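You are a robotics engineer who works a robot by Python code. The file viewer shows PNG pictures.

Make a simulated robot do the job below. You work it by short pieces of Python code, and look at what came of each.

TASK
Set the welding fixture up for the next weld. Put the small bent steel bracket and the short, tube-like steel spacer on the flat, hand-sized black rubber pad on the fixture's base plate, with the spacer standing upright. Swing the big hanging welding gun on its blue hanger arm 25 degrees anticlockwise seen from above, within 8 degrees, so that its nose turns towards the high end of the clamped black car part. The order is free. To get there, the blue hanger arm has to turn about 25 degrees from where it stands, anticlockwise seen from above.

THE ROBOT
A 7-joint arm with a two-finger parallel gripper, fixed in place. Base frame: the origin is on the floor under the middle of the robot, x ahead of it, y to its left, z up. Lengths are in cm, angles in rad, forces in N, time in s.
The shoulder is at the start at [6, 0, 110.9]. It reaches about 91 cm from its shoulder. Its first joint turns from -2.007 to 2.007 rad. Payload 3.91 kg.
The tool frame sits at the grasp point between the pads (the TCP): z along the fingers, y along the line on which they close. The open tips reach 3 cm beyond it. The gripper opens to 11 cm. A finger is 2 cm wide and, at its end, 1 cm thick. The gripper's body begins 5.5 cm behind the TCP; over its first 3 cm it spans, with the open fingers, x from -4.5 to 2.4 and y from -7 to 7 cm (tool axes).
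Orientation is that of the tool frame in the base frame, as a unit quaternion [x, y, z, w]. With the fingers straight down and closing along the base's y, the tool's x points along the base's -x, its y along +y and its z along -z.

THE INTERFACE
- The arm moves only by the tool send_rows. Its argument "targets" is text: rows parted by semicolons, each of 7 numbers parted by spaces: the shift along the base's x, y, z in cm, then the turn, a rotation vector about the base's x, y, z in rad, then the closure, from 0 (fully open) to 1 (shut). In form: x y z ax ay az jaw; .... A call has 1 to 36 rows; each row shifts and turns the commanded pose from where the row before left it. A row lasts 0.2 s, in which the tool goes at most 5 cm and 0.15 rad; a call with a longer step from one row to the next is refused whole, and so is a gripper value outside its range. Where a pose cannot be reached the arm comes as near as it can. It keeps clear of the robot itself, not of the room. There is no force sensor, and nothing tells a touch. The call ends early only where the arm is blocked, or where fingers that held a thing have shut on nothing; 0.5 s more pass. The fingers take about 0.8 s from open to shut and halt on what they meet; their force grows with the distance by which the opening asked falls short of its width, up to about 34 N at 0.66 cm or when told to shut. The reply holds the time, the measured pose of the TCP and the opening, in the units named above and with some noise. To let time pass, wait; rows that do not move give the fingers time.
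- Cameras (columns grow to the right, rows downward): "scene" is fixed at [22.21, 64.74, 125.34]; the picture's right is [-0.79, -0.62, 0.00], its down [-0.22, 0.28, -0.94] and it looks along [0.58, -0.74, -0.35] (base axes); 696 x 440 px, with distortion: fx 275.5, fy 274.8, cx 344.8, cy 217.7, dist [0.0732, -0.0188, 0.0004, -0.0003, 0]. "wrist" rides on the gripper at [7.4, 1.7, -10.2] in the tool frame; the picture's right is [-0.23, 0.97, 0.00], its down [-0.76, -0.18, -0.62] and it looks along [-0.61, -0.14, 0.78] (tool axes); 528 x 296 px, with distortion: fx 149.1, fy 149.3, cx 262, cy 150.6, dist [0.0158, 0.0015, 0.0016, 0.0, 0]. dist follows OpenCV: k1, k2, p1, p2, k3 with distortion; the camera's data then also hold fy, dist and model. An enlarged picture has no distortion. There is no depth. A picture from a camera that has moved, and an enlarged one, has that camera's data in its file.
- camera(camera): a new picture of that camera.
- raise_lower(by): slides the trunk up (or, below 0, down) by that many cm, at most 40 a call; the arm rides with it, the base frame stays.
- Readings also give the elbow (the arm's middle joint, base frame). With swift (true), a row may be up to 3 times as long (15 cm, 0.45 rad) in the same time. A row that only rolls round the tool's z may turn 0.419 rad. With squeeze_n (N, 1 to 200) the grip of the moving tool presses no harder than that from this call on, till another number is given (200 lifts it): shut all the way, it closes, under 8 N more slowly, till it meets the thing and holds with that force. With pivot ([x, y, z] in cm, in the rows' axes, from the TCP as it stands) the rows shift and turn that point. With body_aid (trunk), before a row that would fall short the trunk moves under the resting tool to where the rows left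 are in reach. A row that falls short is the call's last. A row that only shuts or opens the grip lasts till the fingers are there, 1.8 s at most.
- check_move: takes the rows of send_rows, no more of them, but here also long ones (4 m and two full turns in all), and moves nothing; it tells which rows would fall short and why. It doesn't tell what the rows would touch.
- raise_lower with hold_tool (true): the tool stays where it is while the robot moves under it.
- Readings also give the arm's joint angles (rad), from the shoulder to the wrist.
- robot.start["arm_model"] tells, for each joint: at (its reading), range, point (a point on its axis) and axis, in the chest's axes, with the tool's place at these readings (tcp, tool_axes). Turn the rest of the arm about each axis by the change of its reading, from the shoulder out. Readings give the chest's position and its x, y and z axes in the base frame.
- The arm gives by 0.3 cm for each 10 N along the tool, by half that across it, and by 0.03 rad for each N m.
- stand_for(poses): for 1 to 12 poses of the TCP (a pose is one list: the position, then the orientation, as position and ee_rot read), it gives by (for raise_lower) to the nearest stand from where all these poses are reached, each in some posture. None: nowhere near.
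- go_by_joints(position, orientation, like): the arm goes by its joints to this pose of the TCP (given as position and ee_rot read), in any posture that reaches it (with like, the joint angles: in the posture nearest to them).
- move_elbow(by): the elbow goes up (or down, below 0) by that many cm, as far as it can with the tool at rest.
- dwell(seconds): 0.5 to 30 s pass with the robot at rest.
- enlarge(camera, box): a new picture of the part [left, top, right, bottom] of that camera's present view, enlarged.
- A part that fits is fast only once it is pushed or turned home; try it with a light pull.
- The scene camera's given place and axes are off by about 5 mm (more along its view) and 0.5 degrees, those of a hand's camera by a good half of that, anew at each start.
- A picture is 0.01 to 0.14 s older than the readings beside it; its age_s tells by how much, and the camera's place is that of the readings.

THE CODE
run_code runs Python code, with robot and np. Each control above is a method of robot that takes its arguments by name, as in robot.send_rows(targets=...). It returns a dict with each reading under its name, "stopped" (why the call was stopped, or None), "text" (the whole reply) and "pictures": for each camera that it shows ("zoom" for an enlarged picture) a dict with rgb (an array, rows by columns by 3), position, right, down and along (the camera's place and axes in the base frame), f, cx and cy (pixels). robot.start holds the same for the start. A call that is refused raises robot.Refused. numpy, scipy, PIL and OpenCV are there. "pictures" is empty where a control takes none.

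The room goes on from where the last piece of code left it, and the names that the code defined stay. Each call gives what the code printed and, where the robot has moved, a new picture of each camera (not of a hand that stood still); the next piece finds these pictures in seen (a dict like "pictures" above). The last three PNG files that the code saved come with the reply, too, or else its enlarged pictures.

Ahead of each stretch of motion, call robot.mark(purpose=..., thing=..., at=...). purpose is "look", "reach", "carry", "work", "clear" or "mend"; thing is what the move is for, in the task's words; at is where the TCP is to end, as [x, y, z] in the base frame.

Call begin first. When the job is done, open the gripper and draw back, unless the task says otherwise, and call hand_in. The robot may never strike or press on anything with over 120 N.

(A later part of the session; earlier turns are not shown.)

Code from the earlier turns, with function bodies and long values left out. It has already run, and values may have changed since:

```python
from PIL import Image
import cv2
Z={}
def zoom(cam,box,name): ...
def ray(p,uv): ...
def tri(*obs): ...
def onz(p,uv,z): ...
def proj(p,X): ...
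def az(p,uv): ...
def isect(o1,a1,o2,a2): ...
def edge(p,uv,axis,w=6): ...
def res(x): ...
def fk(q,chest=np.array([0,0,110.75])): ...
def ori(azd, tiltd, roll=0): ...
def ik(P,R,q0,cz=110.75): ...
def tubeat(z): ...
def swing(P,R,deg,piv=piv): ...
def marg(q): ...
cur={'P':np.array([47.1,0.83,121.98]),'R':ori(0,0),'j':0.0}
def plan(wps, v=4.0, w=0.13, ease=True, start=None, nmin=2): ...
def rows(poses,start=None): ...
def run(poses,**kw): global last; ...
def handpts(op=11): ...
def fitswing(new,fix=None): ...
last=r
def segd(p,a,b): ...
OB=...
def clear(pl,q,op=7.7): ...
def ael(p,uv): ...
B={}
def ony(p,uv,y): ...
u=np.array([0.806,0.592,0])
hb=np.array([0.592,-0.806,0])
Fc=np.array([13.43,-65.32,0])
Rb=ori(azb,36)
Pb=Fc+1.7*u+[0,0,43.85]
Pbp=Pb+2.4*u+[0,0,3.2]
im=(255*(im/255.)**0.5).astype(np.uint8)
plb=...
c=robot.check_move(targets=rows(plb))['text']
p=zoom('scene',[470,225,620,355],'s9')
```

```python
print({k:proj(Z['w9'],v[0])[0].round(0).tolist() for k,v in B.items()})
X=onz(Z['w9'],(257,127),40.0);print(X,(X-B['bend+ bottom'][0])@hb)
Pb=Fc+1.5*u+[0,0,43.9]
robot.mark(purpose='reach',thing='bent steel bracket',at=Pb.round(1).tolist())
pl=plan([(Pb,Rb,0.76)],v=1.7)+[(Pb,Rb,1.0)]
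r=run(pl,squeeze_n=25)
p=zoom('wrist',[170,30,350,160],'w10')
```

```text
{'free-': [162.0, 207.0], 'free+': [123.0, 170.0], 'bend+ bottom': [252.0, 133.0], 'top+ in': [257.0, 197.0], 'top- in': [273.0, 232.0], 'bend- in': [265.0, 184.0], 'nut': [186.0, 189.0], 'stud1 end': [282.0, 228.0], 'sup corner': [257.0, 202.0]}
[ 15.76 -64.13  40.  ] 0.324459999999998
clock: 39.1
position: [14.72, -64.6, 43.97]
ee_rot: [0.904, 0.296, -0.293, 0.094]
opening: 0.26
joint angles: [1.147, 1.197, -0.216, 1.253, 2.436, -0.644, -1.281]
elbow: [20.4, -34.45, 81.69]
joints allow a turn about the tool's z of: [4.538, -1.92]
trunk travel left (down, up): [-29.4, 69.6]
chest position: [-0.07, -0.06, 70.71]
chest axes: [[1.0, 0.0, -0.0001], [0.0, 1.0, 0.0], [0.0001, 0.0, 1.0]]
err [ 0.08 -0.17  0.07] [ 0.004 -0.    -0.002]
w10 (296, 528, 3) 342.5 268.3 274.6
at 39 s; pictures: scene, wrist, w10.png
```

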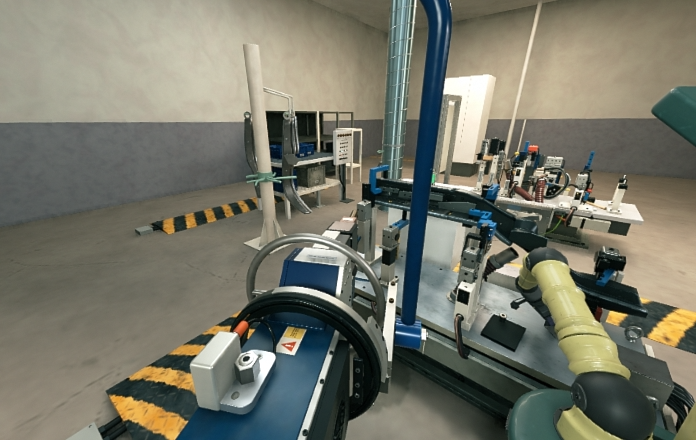

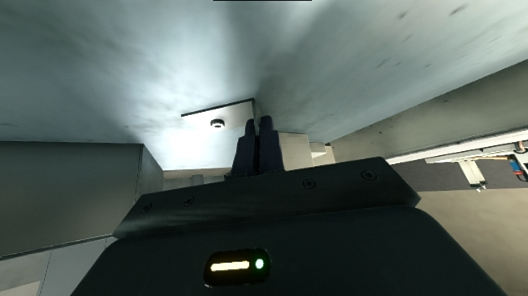

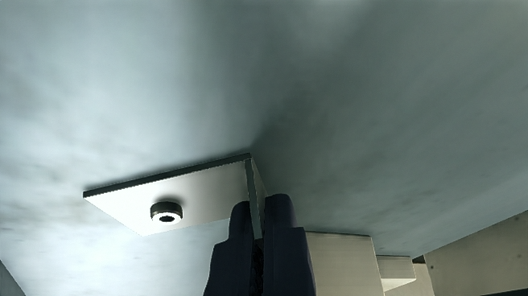

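```python
PAD=np.array([onz(Z['w_parts'],uv,41.35) for uv in [(213,137),(164,42),(263,24),(303,122)]]);print(PAD)
BR=np.array([Fc+a*u-b*hb+[0,0,40] for a in np.linspace(-2.2,2.2,5) for b in np.linspace(-0.2,6.8,8)]);BRt=Rb.inv().apply(BR-Pb)
Rp=ori(-66,36);hp=np.array([np.cos(np.radians(-66)),np.sin(np.radians(-66)),0])
Pp2=np.array([30.3,-44.7,43.9+1.8])-1.5*hp
plc=plan([(Pb+[1.2,2.0,2.4],ori(-141,36),1),(np.array([21,-51.5,49.3]),ori(-103,36),1),(Pp2+[-1.2,-0.6,2.4],ori(-70,36),1),(Pp2+[0,0,0.7],Rp,1)],v=3,w=0.13)
clear(plc+[(Pp2,Rp,1)],np.array(last['joint angles']),op=0.3)
for p,r,j in plc:
    X=p+r.apply(BRt);print(round(segd(X,*OB['spacer'][:2]).min()-1.5,1),X[:,2].min().round(1),X[:,0].max().round(1),end=' | ')
print((Pp2+Rp.apply(BRt))[[0,7,32,39]].round(1))
print(robot.check_move(targets=rows(plc+[(Pp2,Rp,1),(Pp2+[-1,1,9],Rp,0.3)]))['text'])
```

```text
[[ 32.47 -56.8   41.35]
 [ 20.55 -55.62  41.35]
 [ 22.21 -39.75  41.35]
 [ 34.08 -40.88  41.35]]
[ 15.  -63.9  44.7] [ 1.13  1.17 -0.23  1.3   2.42 -0.62 -1.27] 0.0 {'plate': 4.6, 'pipe': 3.6, 'rail': 3.9, 'spacer': 2.4, 'blk': 3.5, 'blk2': 3.8, 'rail2': 5.5, 'post': 8.9} 41.7 31.6
[ 15.7 -62.7  46.1] [ 1.1   1.12 -0.24  1.38  2.41 -0.59 -1.25] 0.0 {'plate': 4.8, 'pipe': 4.8, 'rail': 4.0, 'spacer': 2.5, 'blk': 4.8, 'blk2': 5.5, 'rail2': 5.7, 'post': 8.5} 43.1 32.1
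[ 16.6 -60.8  47.1] [ 1.04  1.05 -0.28  1.52  2.33 -0.47 -1.24] 0.0 {'plate': 6.3, 'pipe': 6.9, 'rail': 5.0, 'spacer': 2.5, 'blk': 6.6, 'blk2': 6.6, 'rail2': 7.6, 'post': 8.1} 44.1 32.0
[ 17.5 -58.8  47.9] [ 0.97  1.   -0.36  1.66  2.25 -0.33 -1.21] 0.0 {'plate': 8.1, 'pipe': 7.9, 'rail': 6.7, 'spacer': 4.4, 'blk': 7.7, 'blk2': 7.7, 'rail2': 9.7, 'post': 9.0} 44.9 31.5
[ 18.4 -56.6  48.6] [ 0.86  0.98 -0.48  1.78  2.18 -0.17 -1.17] 0.0 {'plate': 10.1, 'pipe': 8.5, 'rail': 8.9, 'spacer': 6.5, 'blk': 9.2, 'blk2': 9.2, 'rail2': 11.9, 'post': 9.7} 45.5 30.8
[ 19.3 -54.5  49. ] [ 0.71  1.   -0.66  1.89  2.19  0.03 -1.2 ] 0.0 {'plate': 12.1, 'pipe': 9.8, 'rail': 11.1, 'spacer': 6.2, 'blk': 11.0, 'blk2': 11.0, 'rail2': 14.4, 'post': 10.2} 46.0 30.1
[ 20.4 -52.5  49.3] [ 0.59  1.03 -0.8   1.99  2.25  0.22 -1.28] 0.0 {'plate': 13.9, 'pipe': 11.2, 'rail': 13.2, 'spacer': 6.4, 'blk': 13.1, 'blk2': 13.1, 'rail2': 17.0, 'post': 10.3} 46.2 29.7
[ 21.6 -50.7  49.3] [ 0.5   1.06 -0.89  2.06  2.3   0.37 -1.39] 0.0 {'plate': 15.5, 'pipe': 12.1, 'rail': 14.9, 'spacer': 5.1, 'blk': 15.2, 'blk2': 15.2, 'rail2': 19.2, 'post': 9.8} 46.3 30.0
[ 23.  -48.9  49.2] [ 0.43  1.09 -0.94  2.13  2.35  0.5  -1.49] 0.0 {'plate': 17.1, 'pipe': 13.2, 'rail': 16.1, 'spacer': 4.3, 'blk': 16.9, 'blk2': 17.5, 'rail2': 20.5, 'post': 8.8} 46.2 30.5
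[ 24.7 -47.1  49. ] [ 0.38  1.11 -0.97  2.18  2.38  0.6  -1.59] 0.0 {'plate': 18.8, 'pipe': 14.6, 'rail': 17.3, 'spacer': 3.7, 'blk': 18.3, 'blk2': 19.1, 'rail2': 21.6, 'post': 7.6} 46.0 31.7
[ 26.4 -45.5  48.7] [ 0.34  1.13 -0.99  2.22  2.4   0.7  -1.67] 0.0 {'plate': 19.6, 'pipe': 16.0, 'rail': 18.4, 'spacer': 4.3, 'blk': 19.7, 'blk2': 20.4, 'rail2': 22.7, 'post': 6.5} 45.7 33.3
[ 28.1 -44.2  48.2] [ 0.31  1.15 -0.99  2.24  2.41  0.79 -1.76] 0.0 {'plate': 20.0, 'pipe': 17.4, 'rail': 19.4, 'spacer': 4.9, 'blk': 21.1, 'blk2': 21.6, 'rail2': 23.6, 'post': 5.5} 45.2 34.8
[ 29.2 -43.5  47.2] [ 0.3   1.18 -0.98  2.24  2.43  0.84 -1.81] 0.0 {'plate': 20.7, 'pipe': 18.2, 'rail': 20.2, 'spacer': 5.1, 'blk': 21.9, 'blk2': 22.3, 'rail2': 24.3, 'post': 5.2} 44.2 35.8
[ 29.7 -43.3  46.4] [ 0.3   1.2  -0.97  2.23  2.44  0.87 -1.83] 0.0 {'plate': 21.3, 'pipe': 18.4, 'rail': 20.7, 'spacer': 5.3, 'blk': 22.3, 'blk2': 22.5, 'rail2': 24.7, 'post': 5.4} 43.4 36.3
[ 29.7 -43.3  45.7] [ 0.3   1.22 -0.97  2.22  2.46  0.87 -1.83] 0.0 {'plate': 21.8, 'pipe': 18.5, 'rail': 21.0, 'spacer': 5.3, 'blk': 22.3, 'blk2': 22.4, 'rail2': 24.9, 'post': 5.8} 42.7 36.3
15.6 40.8 15.6 | 14.3 42.2 16.3 | 12.4 43.2 17.3 | 10.6 44.0 18.1 | 9.0 44.7 18.9 | 7.8 45.1 19.8 | 6.9 45.4 20.8 | 6.1 45.4 21.9 | 4.6 45.3 23.3 | 3.0 45.1 25.1 | 2.8 44.8 27.3 | 3.4 44.3 29.4 | 3.5 43.3 30.8 | 3.4 42.5 31.4 | [[ 31.4 -46.6  41.8]
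 [ 25.  -49.5  41.8]
 [ 29.6 -42.6  41.8]
 [ 23.2 -45.5  41.8]]
every row is in reach
at 39 s; pictures: scene, wrist
```

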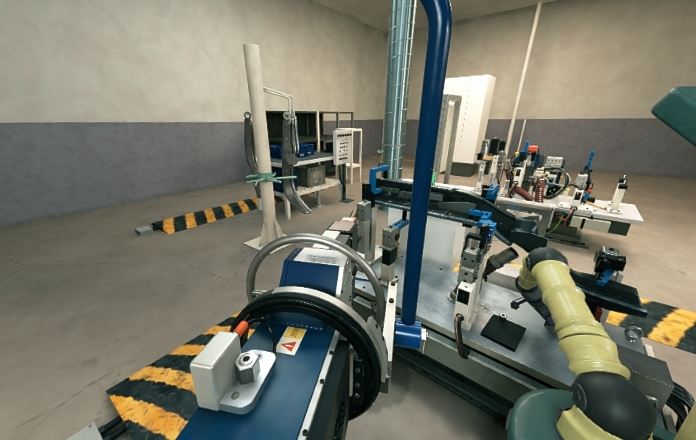

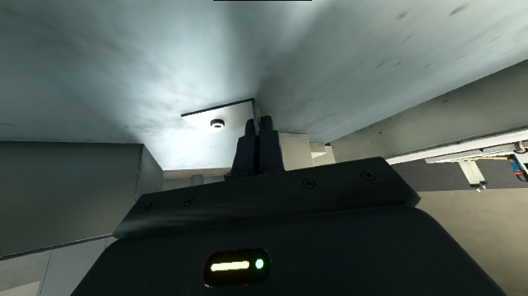

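```python
robot.mark(purpose='carry',thing='bent steel bracket',at=Pp2.round(1).tolist())
r=run(plc)
p=zoom('wrist',[170,30,350,160],'w11')
p=zoom('scene',[470,285,586,358],'s11')
```

```text
clock: 42.5
position: [29.64, -43.54, 46.32]
ee_rot: [0.517, 0.798, -0.168, 0.259]
opening: 0.25
joint angles: [0.262, 1.264, -1.044, 2.222, 2.41, 0.927, -1.738]
elbow: [41.57, -13.03, 80.84]
joints allow a turn about the tool's z of: [5.585, -1.92]
trunk travel left (down, up): [-29.4, 69.6]
chest position: [-0.13, -0.15, 71.0]
chest axes: [[1.0, 0.0, -0.0002], [0.0, 1.0, 0.0001], [0.0002, -0.0001, 1.0]]
err [-0.05 -0.21 -0.08] [0.    0.    0.002]
w11 (296, 528, 3) 342.5 268.3 274.6
s11 (441, 696, 3) 1682.2 -728.9 -393.8
at 42 s; pictures: scene, wrist, w11.png, s11.png
```

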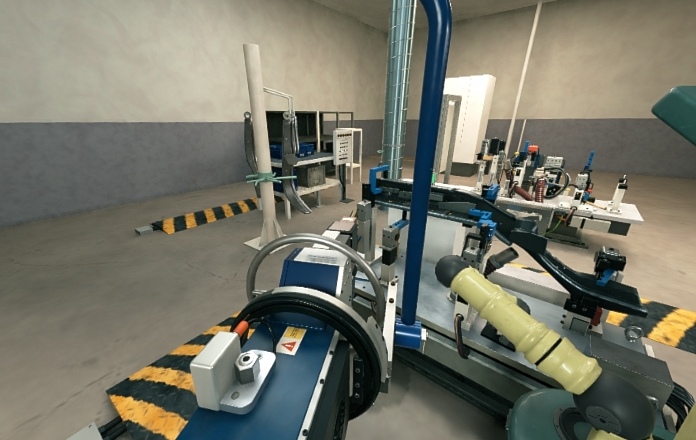

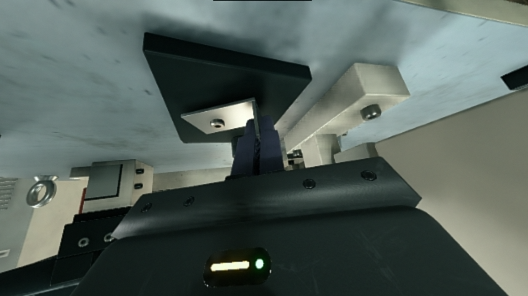

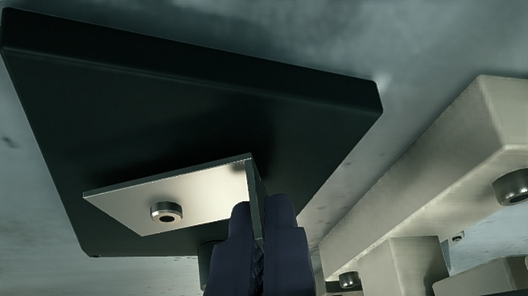

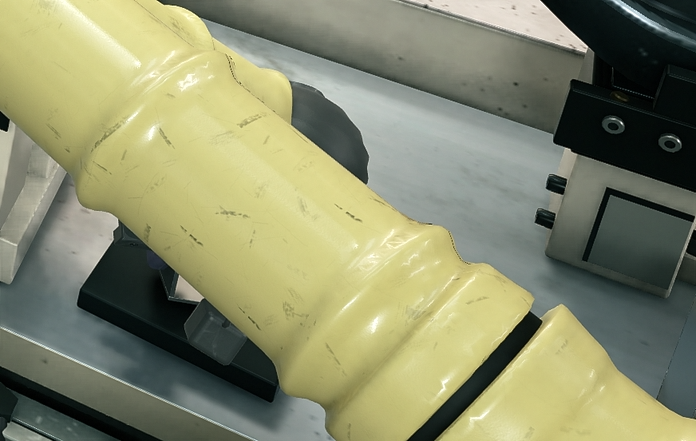

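```python
robot.mark(purpose='carry',thing='bent steel bracket',at=(cur['P']-[0,0,0.85]).round(1).tolist())
P=cur['P'].copy()
r=run([(P-[0,0,0.4],Rp,1),(P-[0,0,0.7],Rp,1),(P-[0,0,0.85],Rp,1)])
p=zoom('wrist',[170,30,350,160],'w12')
```

```text
clock: 43.3
position: [29.75, -43.63, 45.74]
ee_rot: [0.517, 0.798, -0.17, 0.259]
opening: 0.25
joint angles: [0.26, 1.285, -1.035, 2.217, 2.433, 0.929, -1.74]
elbow: [41.93, -12.78, 80.32]
joints allow a turn about the tool's z of: [5.585, -1.92]
trunk travel left (down, up): [-29.4, 69.6]
chest position: [-0.13, -0.13, 71.01]
chest axes: [[1.0, 0.0, -0.0002], [0.0, 1.0, -0.0001], [0.0002, 0.0001, 1.0]]
err [ 0.06 -0.3   0.19] [-0.003  0.003  0.001]
w12 (296, 528, 3) 342.5 268.3 274.6
at 43 s; pictures: scene, wrist, w12.png
```

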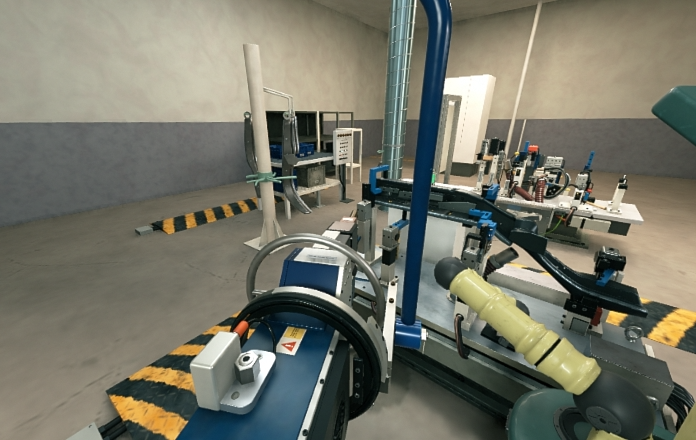

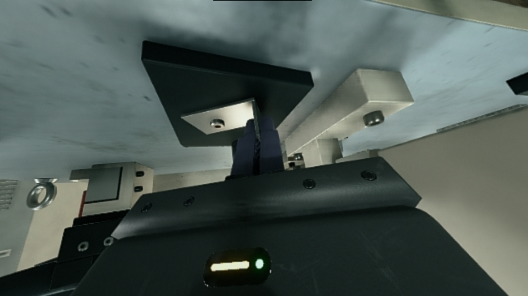

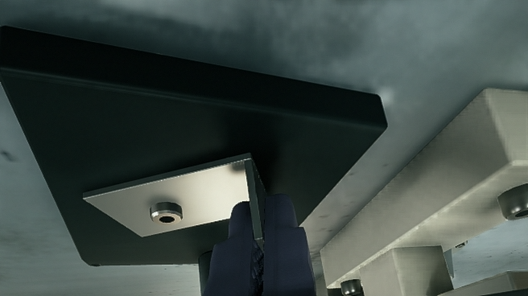

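```python
P=cur['P'].copy();Pe=np.array([22.5,-44.5,60.0])
st={'P':P,'R':Rp,'j':0.75}
pl=[(P,Rp,0.75)]+plan([(P+[-0.3,0.6,4.0],Rp,0.72),(P+[-2.2,0.3,8.5],ori(-66,30),0.4),(Pe,ori(-66,18),0.0)],start=st,v=3)
c=robot.check_move(targets=rows(pl))['text'];print(c)
clear(pl,np.array(last['joint angles']),op=6)
robot.mark(purpose='clear',thing='bent steel bracket',at=Pe.tolist())
if 'every row' in c: r=run(pl,squeeze_n=200)
p=zoom('wrist',[170,0,380,120],'w13')
p=zoom('scene',[470,285,586,358],'s13')
p=zoom('scene',[130,290,330,440],'s_g1d')
```

```text
every row is in reach
[ 29.7 -43.3  45.6] [ 0.26  1.28 -1.03  2.22  2.44  0.93 -1.74] 0.0 {'plate': 21.9, 'pipe': 18.5, 'rail': 21.1, 'spacer': 4.5, 'blk': 22.3, 'blk2': 22.4, 'rail2': 25.0, 'post': 5.9} 42.5 36.3
[ 29.7 -43.1  46.5] [ 0.25  1.26 -1.05  2.24  2.41  0.93 -1.74] 0.0 {'plate': 21.4, 'pipe': 18.6, 'rail': 20.9, 'spacer': 4.7, 'blk': 22.4, 'blk2': 22.7, 'rail2': 24.9, 'post': 5.3} 43.5 36.2
[ 29.5 -42.8  48.4] [ 0.24  1.21 -1.07  2.26  2.37  0.92 -1.73] 0.0 {'plate': 20.4, 'pipe': 18.5, 'rail': 20.4, 'spacer': 5.4, 'blk': 22.6, 'blk2': 23.2, 'rail2': 24.6, 'post': 4.6} 45.4 36.1
[ 29.  -42.8  51.1] [ 0.24  1.13 -1.11  2.26  2.23  0.87 -1.69] 0.0 {'plate': 18.4, 'pipe': 18.0, 'rail': 19.2, 'spacer': 6.9, 'blk': 22.4, 'blk2': 23.5, 'rail2': 23.6, 'post': 4.3} 48.1 35.6
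[ 27.7 -43.   53.6] [ 0.26  1.04 -1.15  2.25  2.04  0.84 -1.61] 0.0 {'plate': 16.4, 'pipe': 18.0, 'rail': 17.8, 'spacer': 8.7, 'blk': 21.9, 'blk2': 22.9, 'rail2': 22.5, 'post': 4.6} 50.5 34.6
[ 26.3 -43.3  55.9] [ 0.29  0.98 -1.19  2.21  1.81  0.83 -1.49] 0.0 {'plate': 14.5, 'pipe': 17.9, 'rail': 16.6, 'spacer': 10.7, 'blk': 21.3, 'blk2': 22.0, 'rail2': 21.5, 'post': 5.7} 52.8 33.3
[ 24.6 -43.8  58.1] [ 0.31  0.95 -1.25  2.16  1.61  0.87 -1.36] 0.0 {'plate': 12.7, 'pipe': 17.4, 'rail': 15.5, 'spacer': 12.6, 'blk': 20.5, 'blk2': 21.2, 'rail2': 20.5, 'post': 7.7} 54.9 31.8
[ 23.2 -44.3  59.4] [ 0.34  0.94 -1.29  2.11  1.49  0.92 -1.29] 0.0 {'plate': 11.7, 'pipe': 17.1, 'rail': 14.9, 'spacer': 13.6, 'blk': 19.6, 'blk2': 20.6, 'rail2': 19.8, 'post': 9.3} 56.2 30.6
[ 22.5 -44.5  60. ] [ 0.36  0.94 -1.3   2.09  1.43  0.95 -1.27] 0.0 {'plate': 11.3, 'pipe': 17.0, 'rail': 14.6, 'spacer': 14.1, 'blk': 19.2, 'blk2': 20.3, 'rail2': 19.6, 'post': 10.2} 56.8 29.9
clock: 45.7
position: [22.45, -44.66, 59.94]
ee_rot: [0.537, 0.828, -0.088, 0.134]
opening: 10.98
joint angles: [0.389, 0.867, -1.218, 2.096, 1.401, 0.85, -1.265]
elbow: [32.84, -14.94, 94.9]
joints allow a turn about the tool's z of: [4.189, -4.014]
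trunk travel left (down, up): [-29.4, 69.6]
chest position: [-0.14, -0.14, 71.0]
chest axes: [[1.0, 0.0, 0.0], [0.0, 1.0, 0.0], [0.0, 0.0, 1.0]]
err [-0.05 -0.16 -0.06] [-0.008 -0.002  0.001]
w13 (296, 528, 3) 374.5 232.0 372.4
s13 (441, 696, 3) 1682.2 -728.9 -393.8
s_g1d (441, 696, 3) 837.4 683.4 -211.9
at 46 s; pictures: scene, wrist, w13.png, s13.png, s_g1d.png
```

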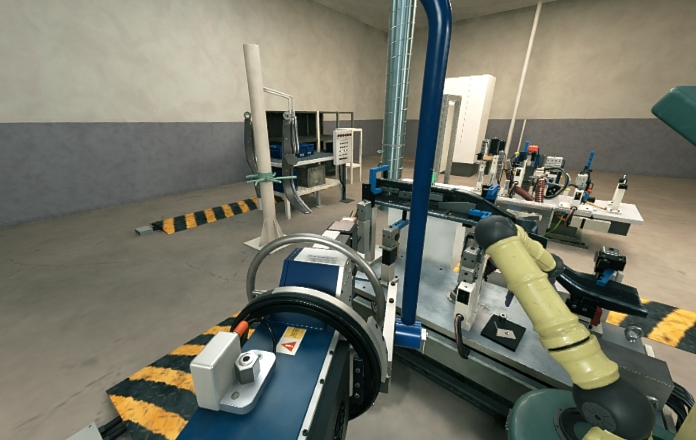

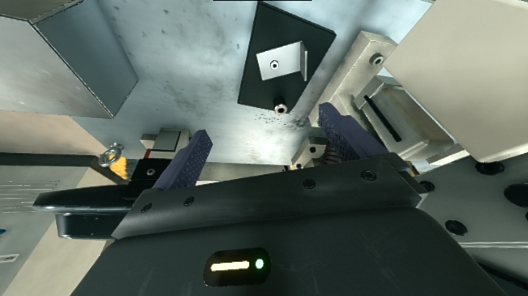

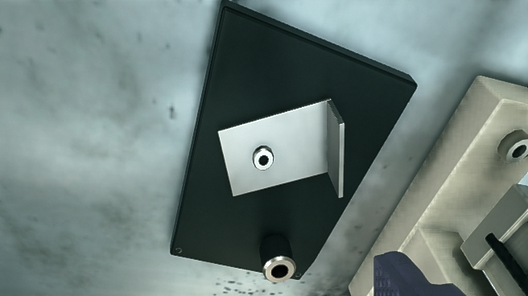

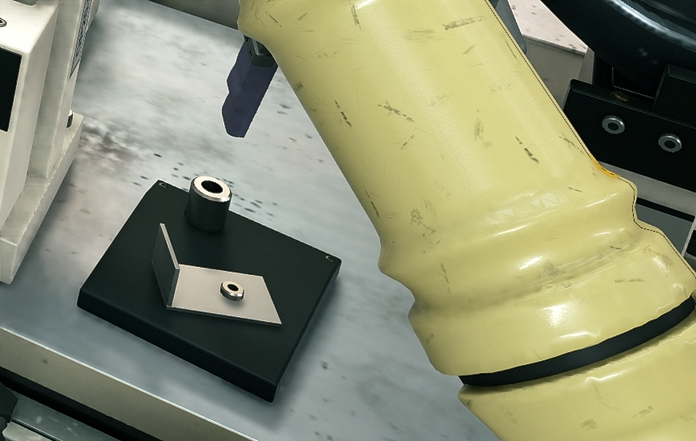

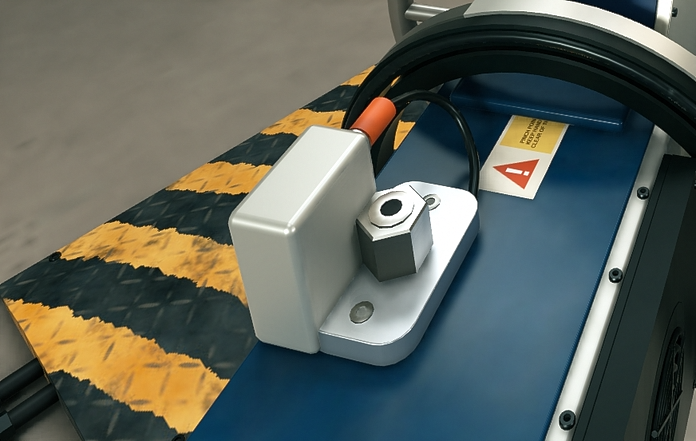

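Request:
hand_in()

```text
Handed in.
```

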